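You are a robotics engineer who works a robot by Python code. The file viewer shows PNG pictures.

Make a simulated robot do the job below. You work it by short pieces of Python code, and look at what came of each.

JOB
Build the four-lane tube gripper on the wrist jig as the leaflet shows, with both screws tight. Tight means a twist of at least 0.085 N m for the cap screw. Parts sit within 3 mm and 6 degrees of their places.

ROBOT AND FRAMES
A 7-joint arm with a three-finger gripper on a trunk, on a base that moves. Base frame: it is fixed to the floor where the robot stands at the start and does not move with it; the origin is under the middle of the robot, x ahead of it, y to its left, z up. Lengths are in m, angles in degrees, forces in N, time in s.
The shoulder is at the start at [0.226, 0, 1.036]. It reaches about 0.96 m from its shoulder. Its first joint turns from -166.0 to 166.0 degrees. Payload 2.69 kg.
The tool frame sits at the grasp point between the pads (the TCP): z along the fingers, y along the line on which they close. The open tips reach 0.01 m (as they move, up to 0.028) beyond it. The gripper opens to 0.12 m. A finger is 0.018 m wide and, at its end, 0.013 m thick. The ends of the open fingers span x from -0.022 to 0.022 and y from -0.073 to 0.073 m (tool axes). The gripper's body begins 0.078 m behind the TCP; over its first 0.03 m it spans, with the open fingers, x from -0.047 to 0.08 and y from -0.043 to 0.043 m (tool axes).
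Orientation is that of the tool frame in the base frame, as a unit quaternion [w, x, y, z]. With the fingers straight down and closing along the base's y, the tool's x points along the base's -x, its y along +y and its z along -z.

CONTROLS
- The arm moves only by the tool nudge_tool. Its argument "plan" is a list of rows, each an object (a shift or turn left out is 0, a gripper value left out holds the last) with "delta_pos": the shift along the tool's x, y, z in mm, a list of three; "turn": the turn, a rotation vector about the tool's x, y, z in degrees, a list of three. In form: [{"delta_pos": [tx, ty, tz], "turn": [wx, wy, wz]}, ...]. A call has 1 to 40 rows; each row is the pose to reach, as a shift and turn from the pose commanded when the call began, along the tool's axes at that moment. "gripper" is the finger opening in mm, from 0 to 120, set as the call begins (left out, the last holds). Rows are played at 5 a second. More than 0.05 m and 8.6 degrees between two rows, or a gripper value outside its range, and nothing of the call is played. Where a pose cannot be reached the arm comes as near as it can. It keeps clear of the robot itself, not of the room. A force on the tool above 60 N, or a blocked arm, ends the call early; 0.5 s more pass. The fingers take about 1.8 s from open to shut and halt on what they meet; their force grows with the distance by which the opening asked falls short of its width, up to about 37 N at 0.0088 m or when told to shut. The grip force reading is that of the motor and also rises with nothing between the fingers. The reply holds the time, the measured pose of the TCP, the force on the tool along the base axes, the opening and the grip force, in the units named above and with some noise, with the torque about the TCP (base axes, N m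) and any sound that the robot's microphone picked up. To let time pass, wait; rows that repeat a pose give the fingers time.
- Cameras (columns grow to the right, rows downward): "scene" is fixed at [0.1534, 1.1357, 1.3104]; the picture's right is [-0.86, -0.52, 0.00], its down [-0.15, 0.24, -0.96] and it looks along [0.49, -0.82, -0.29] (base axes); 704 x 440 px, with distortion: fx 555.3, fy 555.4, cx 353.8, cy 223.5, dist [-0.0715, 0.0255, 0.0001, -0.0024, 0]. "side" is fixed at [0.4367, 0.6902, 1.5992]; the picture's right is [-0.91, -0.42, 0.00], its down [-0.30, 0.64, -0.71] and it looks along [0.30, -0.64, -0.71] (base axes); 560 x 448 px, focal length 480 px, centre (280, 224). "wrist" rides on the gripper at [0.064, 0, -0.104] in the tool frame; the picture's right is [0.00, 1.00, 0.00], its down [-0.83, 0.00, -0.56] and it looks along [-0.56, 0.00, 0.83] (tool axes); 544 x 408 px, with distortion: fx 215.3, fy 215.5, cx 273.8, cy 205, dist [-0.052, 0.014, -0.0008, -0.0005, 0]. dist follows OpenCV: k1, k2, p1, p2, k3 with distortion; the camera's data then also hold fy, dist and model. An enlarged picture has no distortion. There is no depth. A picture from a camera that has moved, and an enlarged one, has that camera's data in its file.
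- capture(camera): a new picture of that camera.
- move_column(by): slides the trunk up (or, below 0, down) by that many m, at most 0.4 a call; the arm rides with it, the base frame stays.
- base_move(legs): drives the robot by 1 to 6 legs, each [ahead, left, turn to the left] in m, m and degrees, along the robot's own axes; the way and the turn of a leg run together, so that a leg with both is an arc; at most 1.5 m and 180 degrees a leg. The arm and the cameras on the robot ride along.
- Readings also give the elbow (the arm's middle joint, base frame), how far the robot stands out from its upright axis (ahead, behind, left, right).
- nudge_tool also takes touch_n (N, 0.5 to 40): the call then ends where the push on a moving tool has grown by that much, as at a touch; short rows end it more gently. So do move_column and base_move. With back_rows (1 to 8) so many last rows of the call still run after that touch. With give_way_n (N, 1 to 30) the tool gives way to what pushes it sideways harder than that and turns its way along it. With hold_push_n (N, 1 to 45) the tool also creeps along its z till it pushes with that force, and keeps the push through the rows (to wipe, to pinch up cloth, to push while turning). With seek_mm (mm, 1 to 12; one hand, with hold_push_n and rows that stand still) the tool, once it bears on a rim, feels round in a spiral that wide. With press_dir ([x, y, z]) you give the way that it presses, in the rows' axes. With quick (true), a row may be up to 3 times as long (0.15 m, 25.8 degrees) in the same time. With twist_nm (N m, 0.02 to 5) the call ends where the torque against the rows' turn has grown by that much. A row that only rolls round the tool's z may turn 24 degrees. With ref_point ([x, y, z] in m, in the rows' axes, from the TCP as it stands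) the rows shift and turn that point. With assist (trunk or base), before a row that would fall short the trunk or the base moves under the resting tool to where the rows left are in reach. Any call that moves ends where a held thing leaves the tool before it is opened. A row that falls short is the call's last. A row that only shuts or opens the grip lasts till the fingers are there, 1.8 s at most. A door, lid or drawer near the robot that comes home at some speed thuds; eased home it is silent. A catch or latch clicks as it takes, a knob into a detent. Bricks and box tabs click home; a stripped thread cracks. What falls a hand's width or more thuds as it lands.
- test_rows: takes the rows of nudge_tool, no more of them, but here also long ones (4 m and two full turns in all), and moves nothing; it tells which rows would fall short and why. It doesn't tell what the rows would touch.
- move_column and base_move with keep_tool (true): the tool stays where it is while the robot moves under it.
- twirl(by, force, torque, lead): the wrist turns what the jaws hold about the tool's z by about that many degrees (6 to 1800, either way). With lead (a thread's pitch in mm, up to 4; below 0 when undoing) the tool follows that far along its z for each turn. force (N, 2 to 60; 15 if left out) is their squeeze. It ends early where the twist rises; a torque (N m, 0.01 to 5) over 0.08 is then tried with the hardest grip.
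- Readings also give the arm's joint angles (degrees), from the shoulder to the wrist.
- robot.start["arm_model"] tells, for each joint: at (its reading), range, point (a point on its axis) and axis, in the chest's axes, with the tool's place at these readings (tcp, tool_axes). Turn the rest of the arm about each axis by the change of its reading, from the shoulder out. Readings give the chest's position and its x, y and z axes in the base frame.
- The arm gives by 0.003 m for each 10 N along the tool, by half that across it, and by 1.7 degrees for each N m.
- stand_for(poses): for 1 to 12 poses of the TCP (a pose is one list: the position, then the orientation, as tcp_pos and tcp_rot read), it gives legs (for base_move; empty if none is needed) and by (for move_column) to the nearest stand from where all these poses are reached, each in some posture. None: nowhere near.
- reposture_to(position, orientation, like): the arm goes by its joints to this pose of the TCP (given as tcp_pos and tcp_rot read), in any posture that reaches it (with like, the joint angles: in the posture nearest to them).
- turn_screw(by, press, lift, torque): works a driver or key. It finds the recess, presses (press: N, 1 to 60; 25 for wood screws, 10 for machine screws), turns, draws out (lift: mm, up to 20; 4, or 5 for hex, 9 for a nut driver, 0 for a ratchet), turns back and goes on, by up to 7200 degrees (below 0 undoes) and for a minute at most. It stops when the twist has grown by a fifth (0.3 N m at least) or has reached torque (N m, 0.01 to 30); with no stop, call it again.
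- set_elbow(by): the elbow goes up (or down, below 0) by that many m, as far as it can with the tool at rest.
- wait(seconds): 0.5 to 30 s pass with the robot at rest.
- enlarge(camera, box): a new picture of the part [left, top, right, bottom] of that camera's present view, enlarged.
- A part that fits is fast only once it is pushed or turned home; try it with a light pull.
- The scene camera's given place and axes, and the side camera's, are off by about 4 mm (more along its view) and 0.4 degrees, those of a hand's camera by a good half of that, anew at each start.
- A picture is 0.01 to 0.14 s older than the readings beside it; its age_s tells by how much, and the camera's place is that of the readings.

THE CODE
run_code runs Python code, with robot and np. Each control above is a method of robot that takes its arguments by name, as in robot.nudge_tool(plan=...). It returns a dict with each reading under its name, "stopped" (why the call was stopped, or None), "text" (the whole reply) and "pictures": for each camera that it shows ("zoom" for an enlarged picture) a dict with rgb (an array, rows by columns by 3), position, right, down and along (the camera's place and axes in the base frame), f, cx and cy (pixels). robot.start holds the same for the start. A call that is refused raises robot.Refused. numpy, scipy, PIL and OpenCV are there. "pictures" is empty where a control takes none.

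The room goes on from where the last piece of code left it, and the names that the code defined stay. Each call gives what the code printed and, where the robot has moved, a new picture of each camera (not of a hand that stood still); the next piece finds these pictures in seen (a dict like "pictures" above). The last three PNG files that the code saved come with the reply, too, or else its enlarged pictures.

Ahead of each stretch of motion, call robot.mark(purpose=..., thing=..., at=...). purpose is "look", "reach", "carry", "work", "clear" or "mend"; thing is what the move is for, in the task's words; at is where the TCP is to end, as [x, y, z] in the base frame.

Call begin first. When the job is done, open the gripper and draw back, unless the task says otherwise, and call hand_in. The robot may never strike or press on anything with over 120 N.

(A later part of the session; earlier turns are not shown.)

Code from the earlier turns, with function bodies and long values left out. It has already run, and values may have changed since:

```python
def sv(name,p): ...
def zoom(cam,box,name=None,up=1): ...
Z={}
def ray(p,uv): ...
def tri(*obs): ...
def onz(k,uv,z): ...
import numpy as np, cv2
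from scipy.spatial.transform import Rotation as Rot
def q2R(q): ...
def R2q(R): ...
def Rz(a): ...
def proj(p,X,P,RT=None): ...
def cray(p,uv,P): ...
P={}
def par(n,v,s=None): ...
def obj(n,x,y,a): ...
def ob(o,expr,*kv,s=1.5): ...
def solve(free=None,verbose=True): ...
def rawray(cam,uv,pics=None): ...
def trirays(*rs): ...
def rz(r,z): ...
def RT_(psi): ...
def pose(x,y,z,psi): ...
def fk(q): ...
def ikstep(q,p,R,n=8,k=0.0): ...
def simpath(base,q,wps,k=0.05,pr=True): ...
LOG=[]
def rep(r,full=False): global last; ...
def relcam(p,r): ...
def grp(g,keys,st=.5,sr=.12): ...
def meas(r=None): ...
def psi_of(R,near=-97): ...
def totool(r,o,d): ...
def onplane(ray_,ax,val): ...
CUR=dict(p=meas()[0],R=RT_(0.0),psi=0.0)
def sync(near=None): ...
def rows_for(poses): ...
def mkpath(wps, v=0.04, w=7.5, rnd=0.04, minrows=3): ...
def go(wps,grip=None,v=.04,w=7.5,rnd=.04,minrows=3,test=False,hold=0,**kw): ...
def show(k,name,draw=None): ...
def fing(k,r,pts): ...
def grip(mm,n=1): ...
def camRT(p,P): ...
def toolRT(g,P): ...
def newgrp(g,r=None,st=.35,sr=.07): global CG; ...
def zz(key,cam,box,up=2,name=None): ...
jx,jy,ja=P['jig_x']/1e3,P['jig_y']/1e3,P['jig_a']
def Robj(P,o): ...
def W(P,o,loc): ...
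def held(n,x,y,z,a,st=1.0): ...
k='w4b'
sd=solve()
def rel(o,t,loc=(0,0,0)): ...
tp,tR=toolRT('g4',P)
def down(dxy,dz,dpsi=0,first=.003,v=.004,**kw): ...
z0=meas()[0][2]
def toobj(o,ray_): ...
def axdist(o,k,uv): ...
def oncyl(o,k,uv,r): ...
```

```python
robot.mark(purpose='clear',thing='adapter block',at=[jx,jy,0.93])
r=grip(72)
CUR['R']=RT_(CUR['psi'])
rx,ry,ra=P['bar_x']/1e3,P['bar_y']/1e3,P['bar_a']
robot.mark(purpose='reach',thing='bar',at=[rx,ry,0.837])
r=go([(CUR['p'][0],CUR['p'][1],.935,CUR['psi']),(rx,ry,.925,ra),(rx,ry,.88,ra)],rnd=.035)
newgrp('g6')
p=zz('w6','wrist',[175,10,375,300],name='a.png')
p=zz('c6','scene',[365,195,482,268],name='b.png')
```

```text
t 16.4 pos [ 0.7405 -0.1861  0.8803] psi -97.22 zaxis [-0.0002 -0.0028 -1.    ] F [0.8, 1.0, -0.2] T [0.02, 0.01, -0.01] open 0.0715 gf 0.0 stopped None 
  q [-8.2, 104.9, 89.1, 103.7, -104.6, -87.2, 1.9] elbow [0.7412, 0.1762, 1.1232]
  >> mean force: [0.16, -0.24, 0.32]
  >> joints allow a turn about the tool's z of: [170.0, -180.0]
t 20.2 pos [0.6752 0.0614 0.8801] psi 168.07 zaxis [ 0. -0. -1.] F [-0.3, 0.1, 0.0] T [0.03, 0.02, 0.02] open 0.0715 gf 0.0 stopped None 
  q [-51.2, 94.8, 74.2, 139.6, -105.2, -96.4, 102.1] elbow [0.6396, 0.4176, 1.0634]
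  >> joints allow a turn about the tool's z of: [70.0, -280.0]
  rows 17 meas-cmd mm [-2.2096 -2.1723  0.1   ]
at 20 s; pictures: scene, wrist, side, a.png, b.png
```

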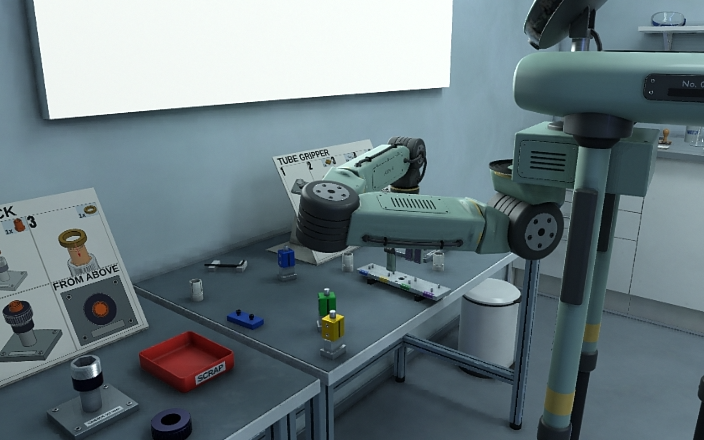

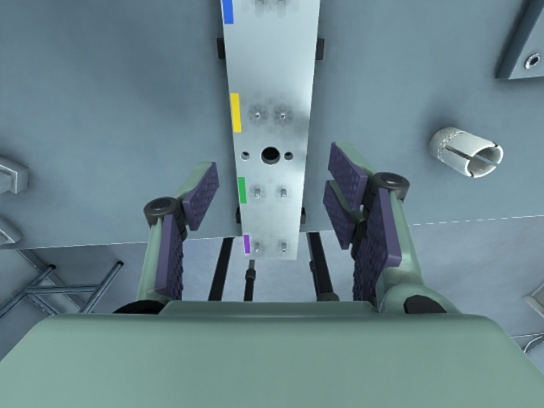

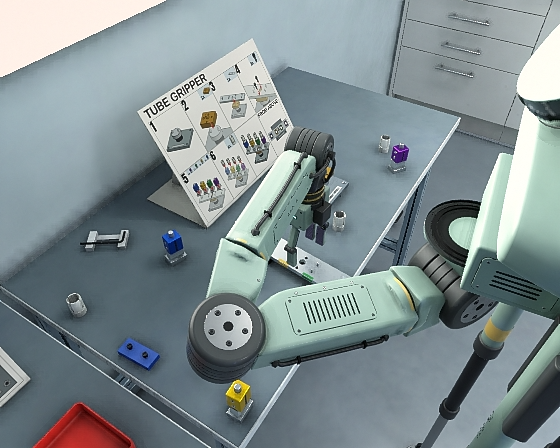

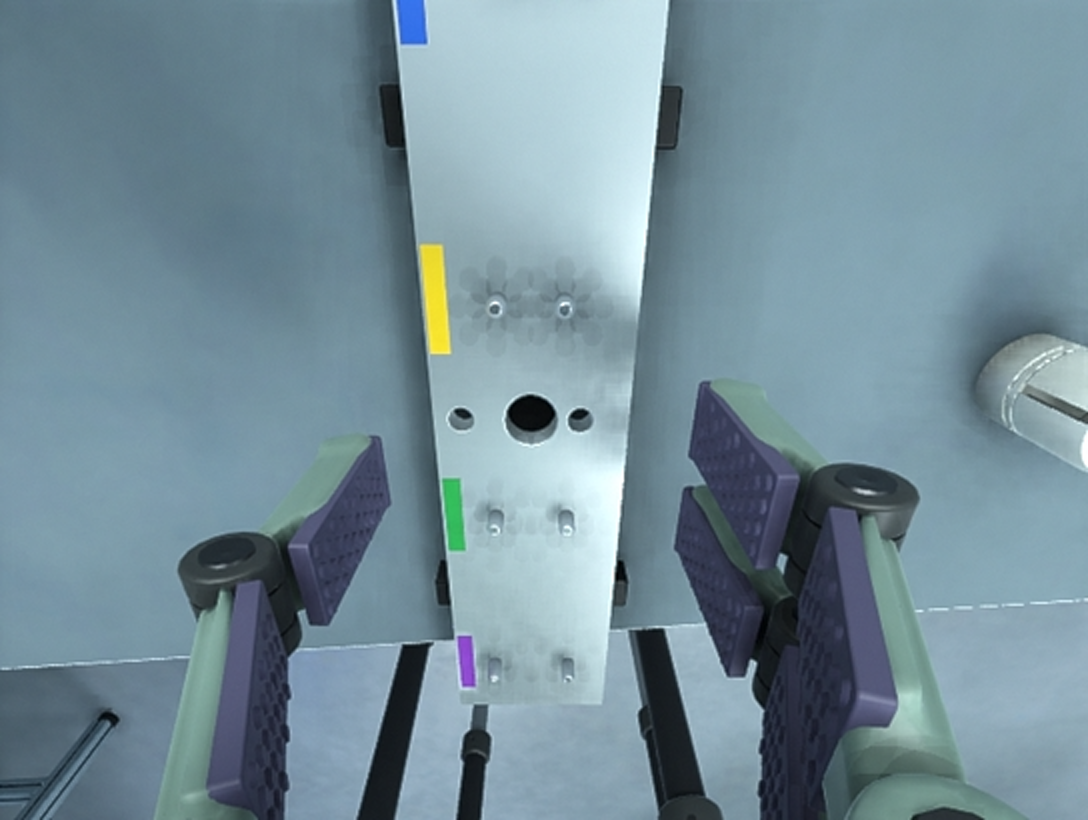

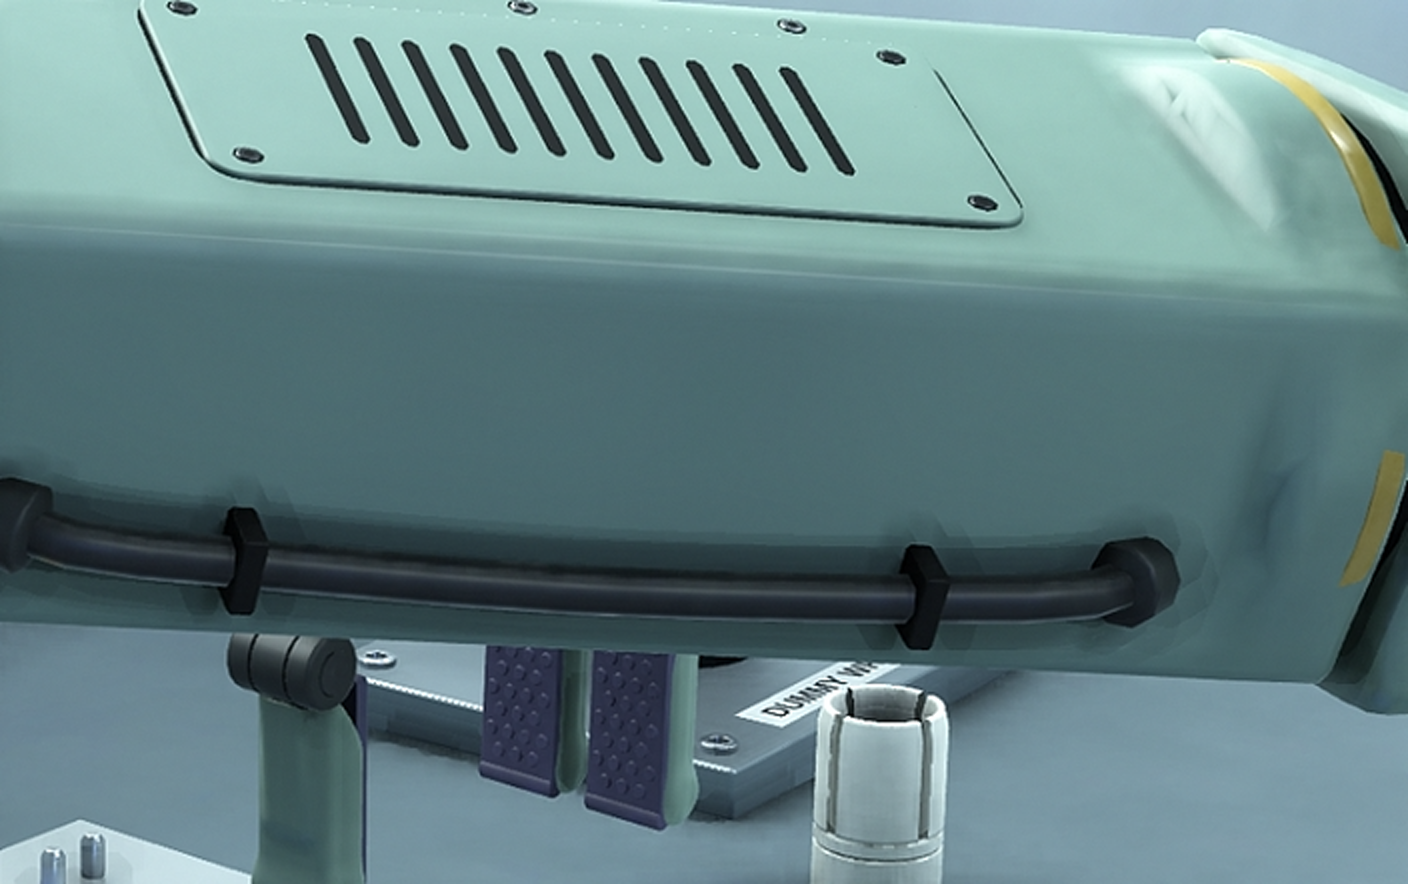

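```python
CUR.update(p=np.array([.67668,.06213,.88]),psi=-192.02,R=RT_(-192.02))
def go(wps,grip=None,v=.04,w=7.5,rnd=.04,minrows=3,test=False,hold=0,**kw):
    path=mkpath(wps,v,w,rnd,minrows)
    tilt=Rot.from_matrix(CUR['R']@RT_(CUR['psi']).T).as_rotvec()
    poses=[(a[:3],Rot.from_rotvec(tilt*max(0,1-(i+1)/min(len(path),5))).as_matrix()@RT_(a[3])) for i,a in enumerate(path)]
    poses+= [poses[-1]]*hold
    rows=rows_for(poses)
    if test: print(len(rows),robot.test_rows(plan=rows)['text']);return
    if grip is not None: kw['gripper']=grip
    start=np.r_[CUR['p'],CUR['psi']]
    r=rep(robot.nudge_tool(plan=rows,**kw))
    CUR.update(p=poses[-1][0].copy(),R=poses[-1][1],psi=path[-1][3])
    if r['stopped']:
        D=np.vstack([start,path]);D=np.vstack([D[i]+(D[i+1]-D[i])*t for i in range(len(D)-1) for t in np.linspace(0,1,60)])
        a=D[np.argmin(np.linalg.norm((D[:,:3]-meas()[0])*[.3,.3,1],axis=1))]
        CUR.update(p=a[:3].copy(),psi=a[3],R=RT_(a[3]))
    print('  rows',len(rows),'cmd',CUR['p'],round(CUR['psi'],2),'meas-cmd mm',(meas()[0]-CUR['p'])*1e3)
    return r
def rep(r,full=False):
    global last
    last=r;LOG.append({k:v for k,v in r.items() if k!='pictures'})
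    R=q2R(r['tcp_rot']);psi=psi_of(R,CUR['psi'])
    print('t',r['t'],'pos',np.array(r['tcp_pos']),'psi %.2f'%psi,'zaxis',R[:2,2],'F',r['wrist_force'],'T',r['torque'],'open',r['opening'],'gf',r['gripper_force'],'\n  q',r['joint angles'],'elbow',r['elbow'])
    known=('t:','tcp_','wrist_force','torque:','opening','gripper_force','joint angles','elbow','trunk travel','robot x','stands out','chest','joints allow')
    for l in r['text'].split('\n'):
        if full or not l.startswith(known): print('  >>',l)
    return r
p=zz('w6a','wrist',[215,85,330,171],name='a.png')
p=zz('w6b','wrist',[210,175,330,265],name='b.png')
p=zz('w6c','wrist',[415,100,535,190],name='c.png')
```

```text
at 20 s; pictures: a.png, b.png, c.png
```

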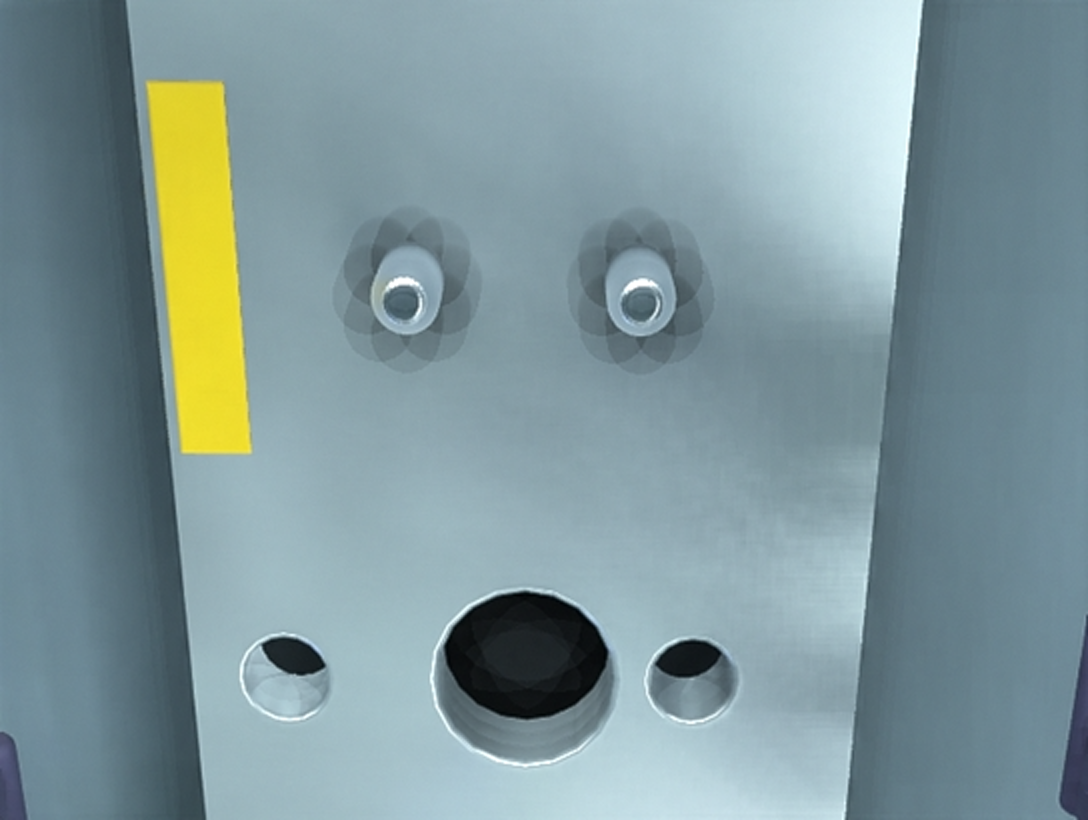

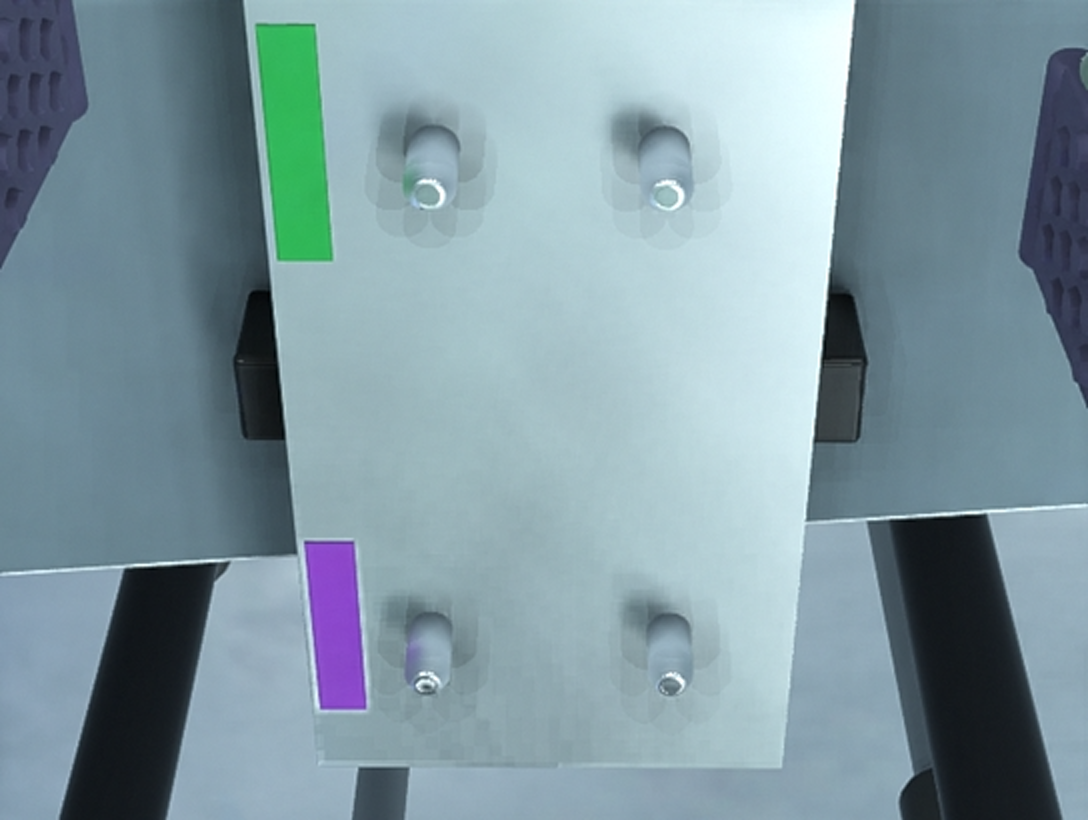

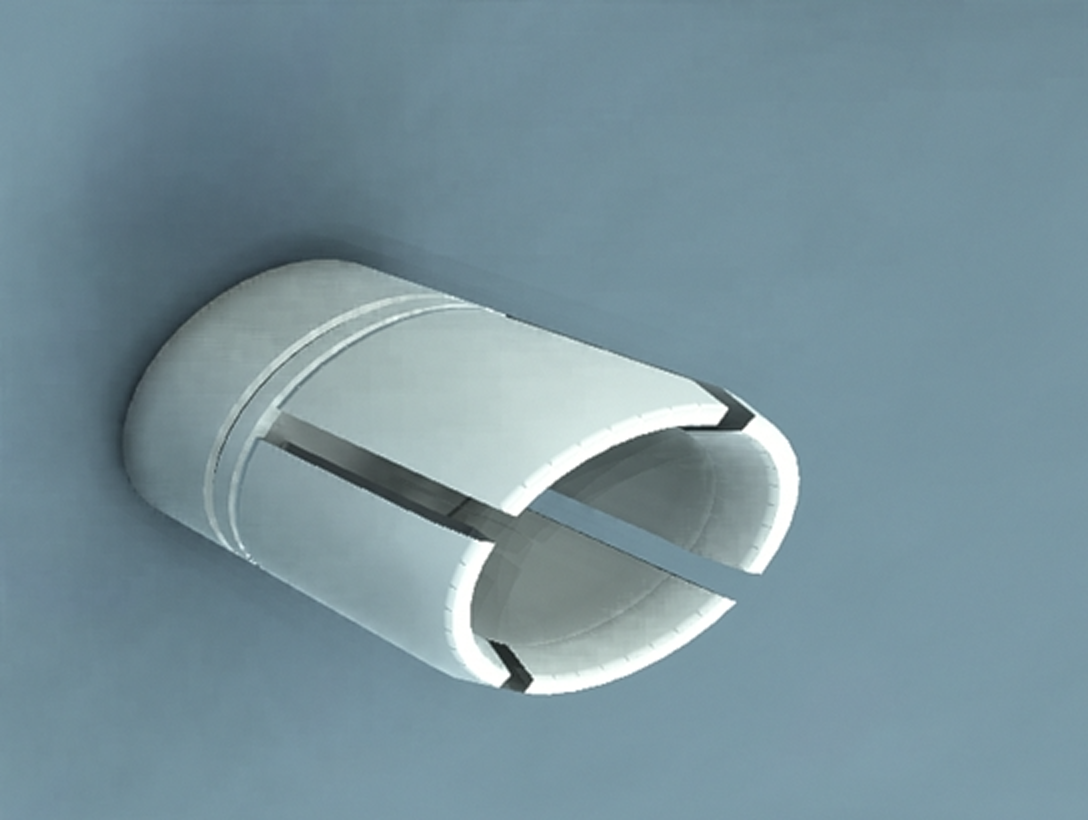

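```python
k='w6a'
ob('bar','(0,0,rH)',(k,(525,677)));ob('bar','(0,-rS,rH)',(k,(286,676.5)));ob('bar','(0,rS2,rH)',(k,(692.5,680)))
ob('bar','(lx1,-ly1,rH+rP)',(k,(403.5,301)));ob('bar','(lx1,ly1,rH+rP)',(k,(641,302)))
k='w6b'
ob('bar','(lx2,-ly2,rH+rP)',(k,(428,194)));ob('bar','(lx2,ly2,rH+rP)',(k,(667,195.5)));ob('bar','(lx3,-ly3,rH+rP)',(k,(426,684.5)));ob('bar','(lx3,ly3,rH+rP)',(k,(672,686)))
ob('bar','(rL,-rW,rH)',(k,(317,765)),s=2);ob('bar','(rL,rW,rH)',(k,(782,768)),s=2)
def pr(*pre): print('  '.join('%s=%.2f(%.2f)'%(n,P[n],sd.get(n,0)) for n in P if n.startswith(pre)))
sd=solve(verbose=False);pr('wrist','bar','tz','g6','l','r','jig')
def intool(o,loc=(0,0,0),g=None):
    tp,tR=toolRT(g or CG,P);return tR.T@(W(P,o,loc)-tp)*1e3,psi_of(tR,P[o+'_a'])
print(intool('bar',(0,0,P['rH'])))
```

```text
rms 0.5181925499179898
wrist_t0=0.56(0.37)  wrist_r0=-0.02(0.06)  wrist_t1=0.87(1.08)  wrist_r1=0.02(0.06)  wrist_t2=1.81(1.59)  wrist_r2=0.02(0.06)  tz=798.39(1.90)  jig_x=741.38(0.28)  jig_y=-187.15(0.25)  jig_a=-96.99(0.07)  bar_x=676.41(0.31)  bar_y=63.36(0.31)  bar_a=-192.14(0.07)  rL=117.74(0.16)  rW=27.88(0.10)  rH=23.38(0.20)  rT=9.47(0.36)  rP=9.07(0.12)  lx0=-94.68(0.29)  ly0=5.91(0.28)  lx1=-31.55(0.12)  ly1=8.48(0.08)  lx2=31.38(0.12)  ly2=10.97(0.09)  lx3=94.43(0.17)  ly3=13.53(0.10)  rS=20.04(0.09)  rS2=14.02(0.08)  rS2x=-0.12(0.21)  g6_t0=0.49(0.40)  g6_r0=0.02(0.07)  g6_t1=0.41(0.37)  g6_r1=-0.02(0.07)  g6_t2=-0.32(0.29)  g6_r2=-0.08(0.06)
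(array([ 0.3735, -1.6444, 58.0044]), np.float64(-192.01776108623133))
at 20 s; pictures: none, as the robot has not moved
```

```python
def shift_to(o,loc=(0,0,0),aim=(0,0)):
    t,ps=intool(o,loc);tp,tR=toolRT(CG,P)
    d=tR@np.array([t[0]-aim[0],t[1]-aim[1],0]);return d[:2]*1e-3
d=shift_to('bar',(0,0,P['rH']))
x,y=CUR['p'][:2]+d;ps=CUR['psi']-.12
r=go([(x,y,.865,ps),(x,y,.8365,ps)],v=.022,rnd=.01)
r=grip(42);newgrp('g7')
p=zz('w7','wrist',[175,10,375,300],name='a.png')
p=zz('c7','scene',[337,240,454,313],name='b.png')
```

```text
t 21.6 pos [0.677  0.0645 0.8364] psi -191.93 zaxis [ 0. -0.] F [-0.4, -0.6, -0.6] T [0.01, 0.0, -0.02] open 0.0715 gf 0.1 
  q [-52.0, 91.3, 81.2, 141.2, -97.7, -94.4, 102.3] elbow [0.638, 0.4212, 1.0413]
  rows 5 cmd [0.6774 0.0637 0.8365] -192.14 meas-cmd mm [-0.3877  0.8394 -0.1   ]
t 22.6 pos [0.677  0.0644 0.8364] psi -191.93 zaxis [-0.0002 -0.002 ] F [0.1, -0.2, -0.1] T [-0.03, 0.0, 0.01] open 0.0561 gf 36.4 
  q [-52.0, 91.3, 81.2, 141.2, -97.7, -94.4, 102.4] elbow [0.638, 0.4212, 1.0413]
  >> mean force: [0.2, 0.14, 0.23]
at 23 s; pictures: scene, wrist, side, a.png, b.png
```

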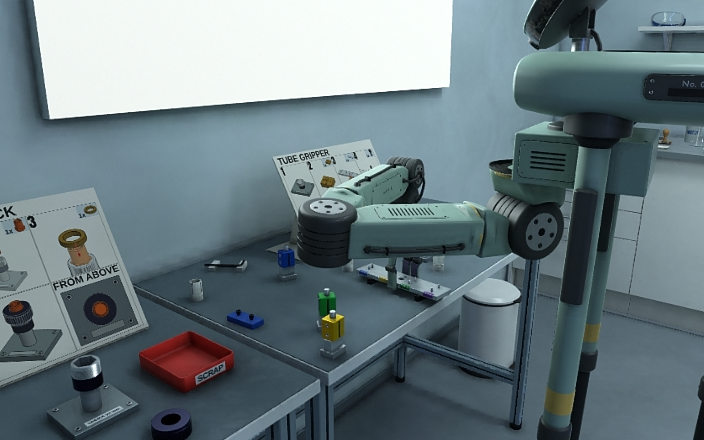

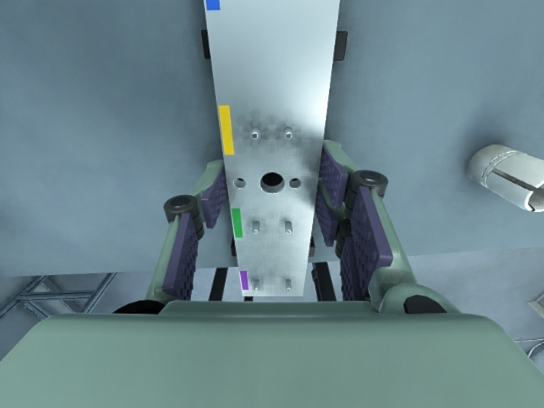

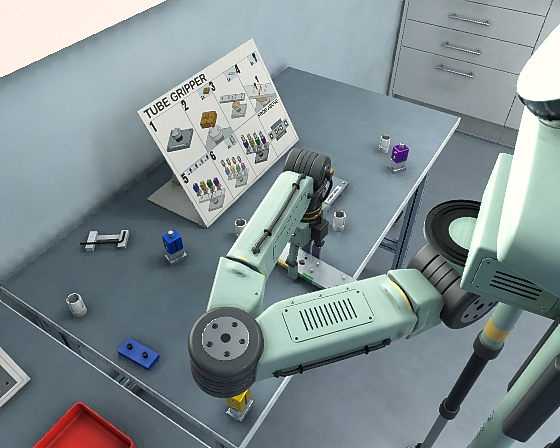

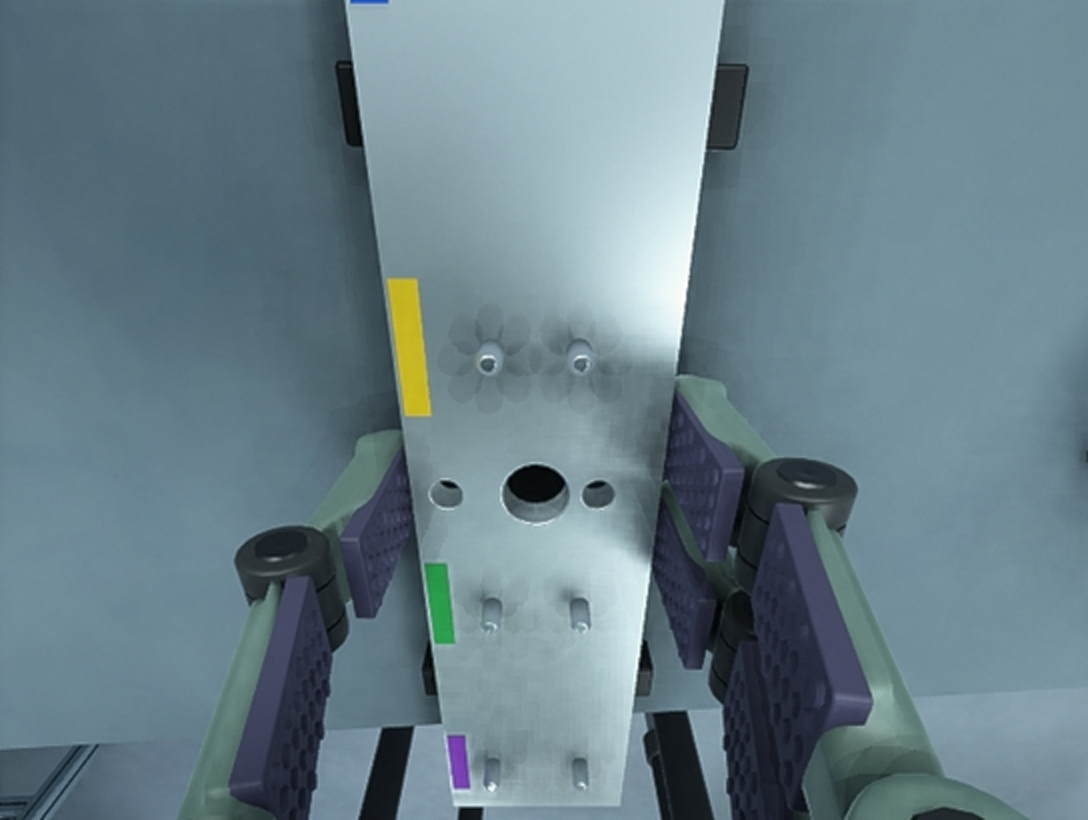

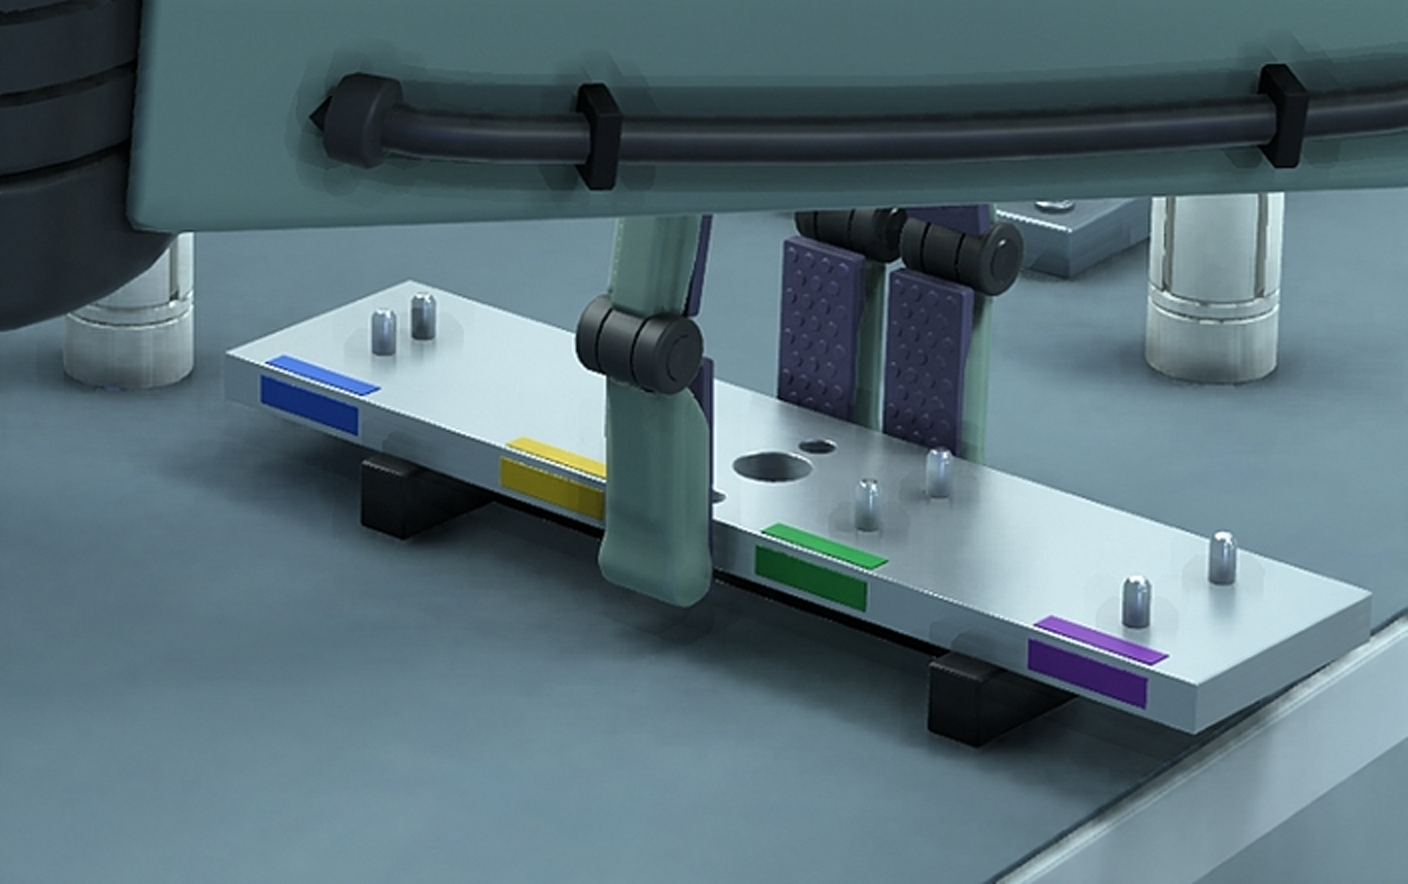

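```python
jx,jy,ja=P['jig_x']/1e3,P['jig_y']/1e3,P['jig_a']
robot.mark(purpose='carry',thing='bar',at=[jx,jy,0.888])
r=go([(CUR['p'][0],CUR['p'][1],.93,CUR['psi']+3),(jx,jy-.0007,.93,ja),(jx,jy-.0007,.903,ja)],rnd=.04)
newgrp('g8')
p=zz('w8','wrist',[205,110,340,245],name='a.png')
p=zz('c8','scene',[365,195,482,268],name='b.png')
p=zz('w8b','wrist',[185,50,360,130],name='c.png')
```

```text
t 26.4 pos [ 0.7402 -0.1867  0.9019] psi -96.97 zaxis [0.0017 0.0041] F [0.9, -0.9, -4.0] T [-0.01, -0.05, 0.0] open 0.0561 gf 37.2 
  q [-8.1, 107.4, 87.6, 102.4, -107.5, -88.7, 2.6] elbow [0.7362, 0.1742, 1.1355]
  rows 17 cmd [ 0.7414 -0.1878  0.903 ] -96.99 meas-cmd mm [-1.1763  1.1483 -1.1   ]
at 26 s; pictures: scene, wrist, side, a.png, b.png, c.png
```

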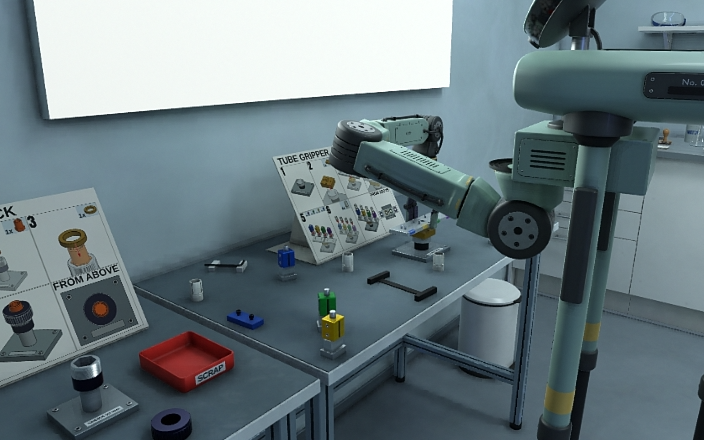

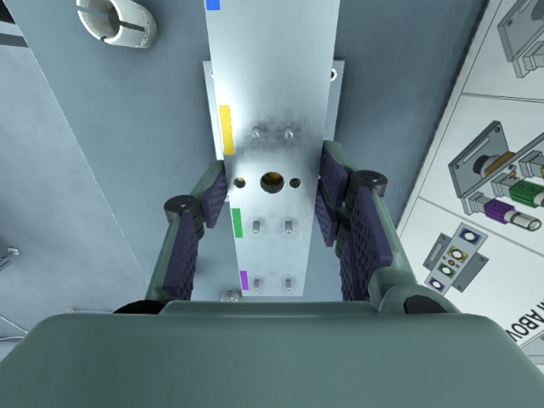

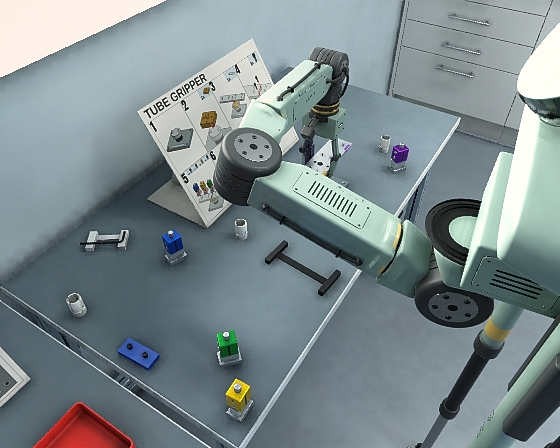

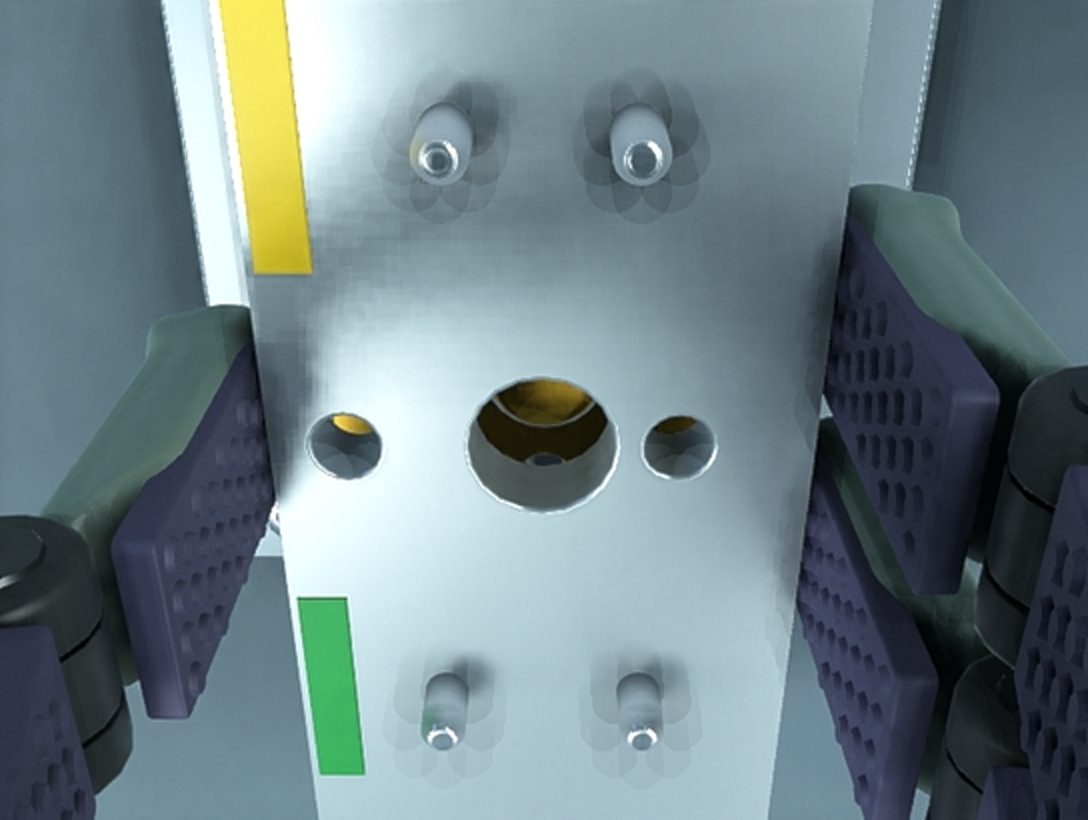

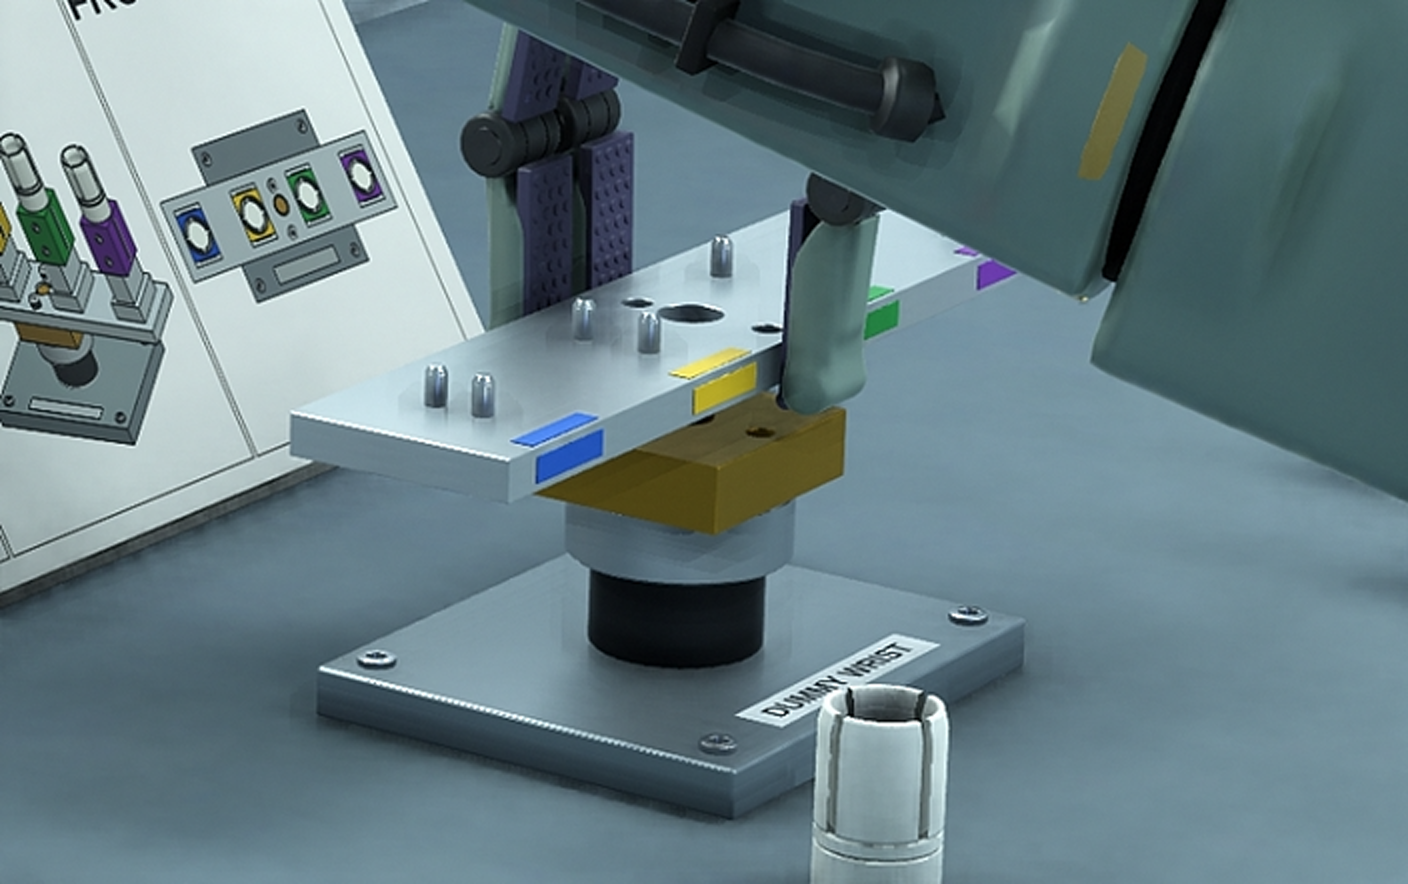

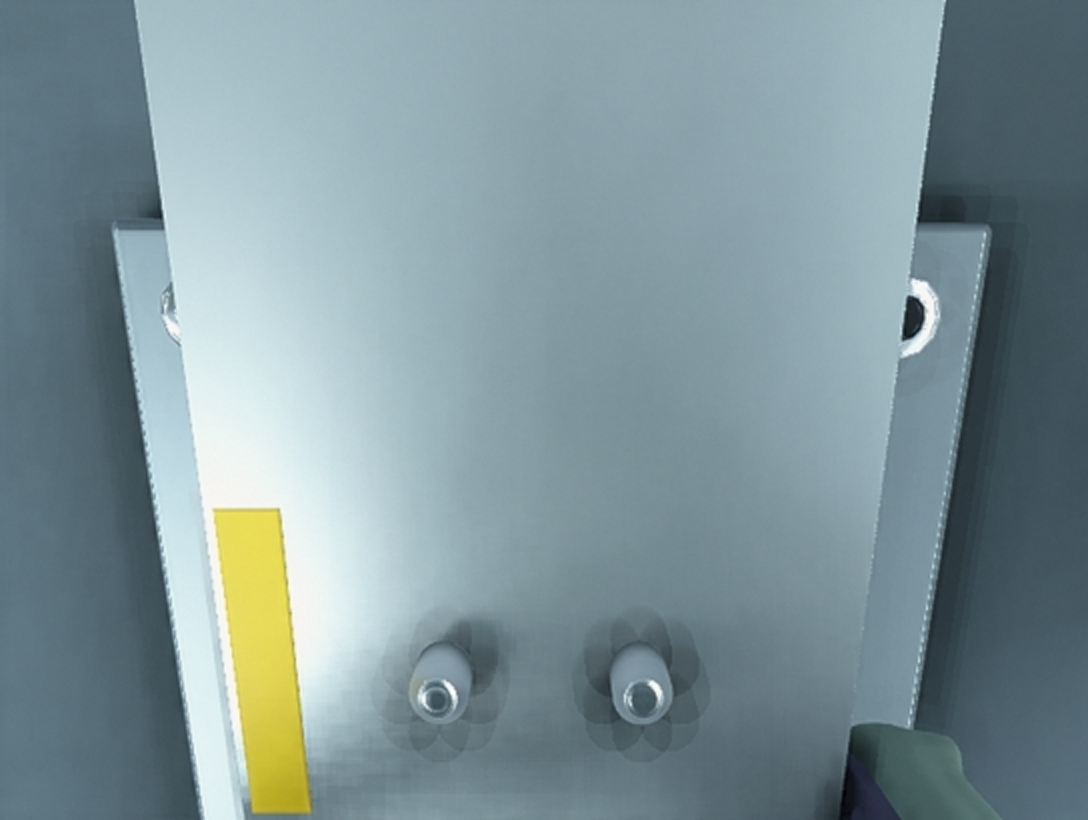

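```python
held('hr',741,-187,66,-97)
k='w8'
ob('hr','(0,0,rH)',(k,(542.5,445)));ob('hr','(0,-rS,rH)',(k,(345,445.5)));ob('hr','(0,rS2,rH)',(k,(679.5,447)))
ob('hr','(lx1,-ly1,rH+rP)',(k,(438.5,160)));ob('hr','(lx1,ly1,rH+rP)',(k,(643.5,160)));ob('hr','(lx2,-ly2,rH+rP)',(k,(442.5,738)));ob('hr','(lx2,ly2,rH+rP)',(k,(642.5,738.5)))
k='c8'
ob('hr','(-rL,rW,rH)',(k,(290,412)));ob('hr','(-rL,-rW,rH)',(k,(509,461)));ob('hr','(-rL,-rW,rH-rT)',(k,(508,503)),s=2);ob('hr','(0,0,rH)',(k,(691,313)));ob('hr','(0,rS2,rH)',(k,(638,302.5)))
ob('hr','(lx0,ly0,rH+rP)',(k,(437,365)),s=2);ob('hr','(lx0,-ly0,rH+rP)',(k,(484,375)),s=2)
k='w8b'
ob('jig','(-jL,-jW,jH)',(k,(112,228)),s=2);ob('jig','(-jL,jW,jH)',(k,(991,230)),s=2)
obj('pb',741,-187,-97);par('pb_z',49.7)
Z['w5']['grp']='g5'
k='w5'
ob('pb','(-bL,-bW,bH)',(k,(257,249)));ob('pb','(-bL,bW,bH)',(k,(798,250)));ob('pb','(bL,bW,bH)',(k,(743,715)));ob('pb','(bL,-bW,bH)',(k,(312,714)))
ob('pb','(-jP,0,bH)',(k,(527.5,347)));ob('pb','(jP,0,bH)',(k,(528,647)));ob('pb','(0,-rS,bH)',(k,(341.5,508)));ob('pb','(0,rS2,bH)',(k,(657.5,508.5)))
ob('jig','(-jP,0,jPz)',(k,(531.5,331)));ob('jig','(jL-jS,-jW+jS,jSz)',(k,(267,656)),s=2)
ob('pb','(-bL,bW,bH)',('c5',(521,424)));ob('pb','(-bL,-bW,bH)',('c5',(718,466)),('c8',(717,465)));ob('pb','(-bL,-bW,0)',('c5',(716,533)),('c8',(715,534)));ob('pb','(-jP,0,bH)',('c5',(642,434)));ob('pb','(0,-rS,bH)',('c8',(761,432)))
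def fast(pre): 
    global sd
    sd=solve(free=[n for n in P if n.startswith(tuple(pre))],verbose=False)
sd=solve(verbose=False);pr('wrist','pb','hr','tz','g8','g5','jig')
rel('hr','pb');rel('pb','jig');print(intool('hr',(0,0,P['rH'])))
```

```text
rms 0.5101868004079149
wrist_t0=0.85(0.33)  wrist_r0=-0.04(0.05)  wrist_t1=0.91(1.07)  wrist_r1=-0.01(0.05)  wrist_t2=1.93(1.59)  wrist_r2=0.03(0.06)  tz=798.37(1.90)  jig_x=741.35(0.25)  jig_y=-187.03(0.22)  jig_a=-96.97(0.07)  g5_t0=0.16(0.22)  g5_r0=-0.01(0.07)  g5_t1=-0.15(0.25)  g5_r1=0.01(0.07)  g5_t2=0.12(0.25)  g5_r2=-0.02(0.07)  g8_t0=0.14(0.23)  g8_r0=-0.03(0.07)  g8_t1=-0.09(0.24)  g8_r1=0.00(0.06)  g8_t2=0.08(0.27)  g8_r2=-0.05(0.07)  hr_x=740.57(0.32)  hr_y=-187.10(0.33)  hr_a=-96.92(0.11)  hr_z=66.04(0.26)  hr_rx=0.15(0.14)  hr_ry=-0.09(0.30)  pb_x=740.91(0.27)  pb_y=-186.72(0.28)  pb_a=-97.13(0.14)  pb_z=50.10(0.23)
hr minus pb world mm [-0.3429 -0.3846 15.9442] yaw 0.2174373573306383 tilt 0.14607471851687398 -0.09270991674363169
pb minus jig world mm [-0.4417  0.3135 50.0988] yaw -0.1617066988255118 tilt None None
(array([-0.4019,  0.2153, 14.158 ]), np.float64(-97.0209414828678))
at 26 s; pictures: none, as the robot has not moved
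```

```python
z0=meas()[0][2]
r=down((.4,.3),.021,dpsi=-.15,touch_n=10)
print('travel',(z0-meas()[0][2])*1e3)
newgrp('g9')
p=zz('w9','wrist',[225,145,320,216],name='a.png')
p=zz('c9','scene',[365,195,482,268],name='b.png')
```

```text
t 28.4 pos [ 0.7417 -0.1873  0.8885] psi -97.06 zaxis [0.003  0.0026] F [-0.4, 0.5, -1.8] T [-0.04, -0.02, -0.04] open 0.0561 gf 36.5 
  q [-8.1, 107.2, 88.9, 102.8, -107.0, -87.3, 2.6] elbow [0.7346, 0.1737, 1.1292]
  >> stopped in row 8: the force on the tool changed by as much as was asked; the commanded pose now lies on the row's line, as far along as the tool got
  rows 8 cmd [ 0.7418 -0.1875  0.8885] -97.14 meas-cmd mm [-0.0763  0.2483 -0.0162]
travel 13.400000000000079
at 28 s; pictures: scene, wrist, side, a.png, b.png
```

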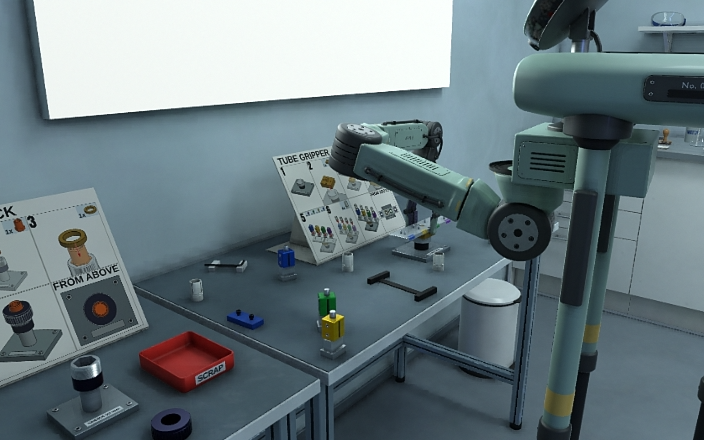

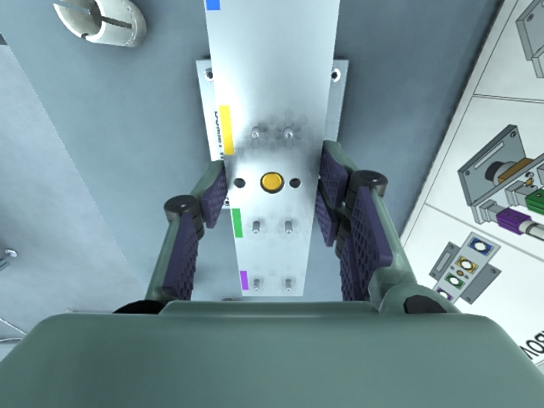

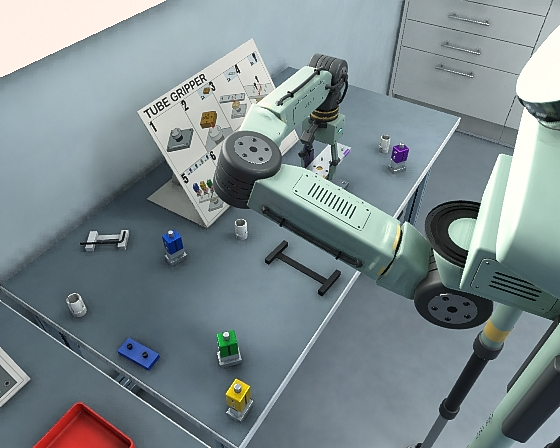

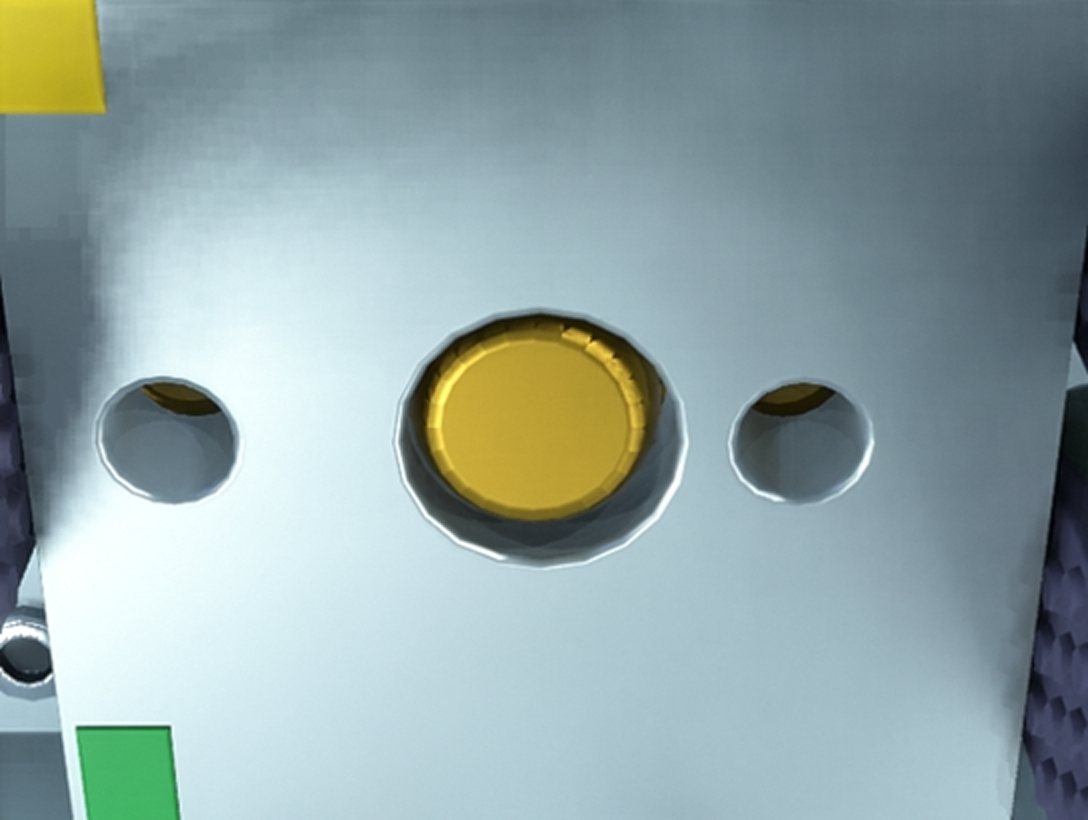

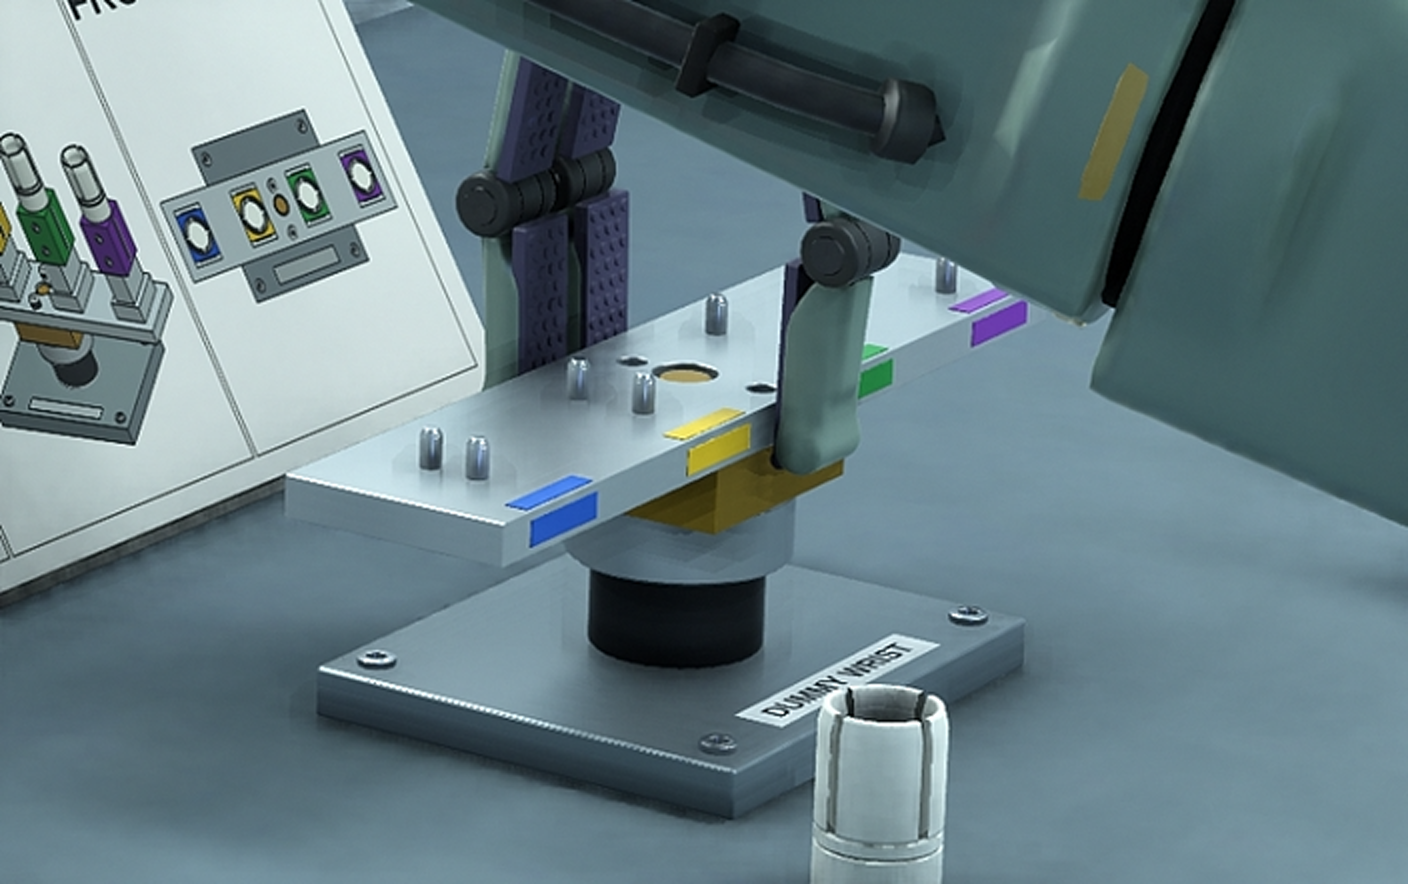

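```python
robot.mark(purpose='clear',thing='bar',at=[jx,jy,0.93])
r=grip(68)
newgrp('g10')
p=zz('w10','wrist',[205,110,340,245],name='a.png')
p=zz('c10','scene',[365,195,482,268],name='b.png')
p=zz('w10b','wrist',[185,50,360,130],name='c.png')
```

```text
t 29.4 pos [ 0.7418 -0.1873  0.8886] psi -97.06 zaxis [0.003  0.0026] F [0.9, -0.2, 0.5] T [0.03, 0.0, -0.01] open 0.0679 gf 0.2 
  q [-8.1, 107.2, 88.9, 102.8, -107.0, -87.3, 2.6] elbow [0.7346, 0.1737, 1.1292]
  >> mean force: [-0.14, 0.01, -0.92]
at 29 s; pictures: scene, wrist, side, a.png, b.png, c.png
```

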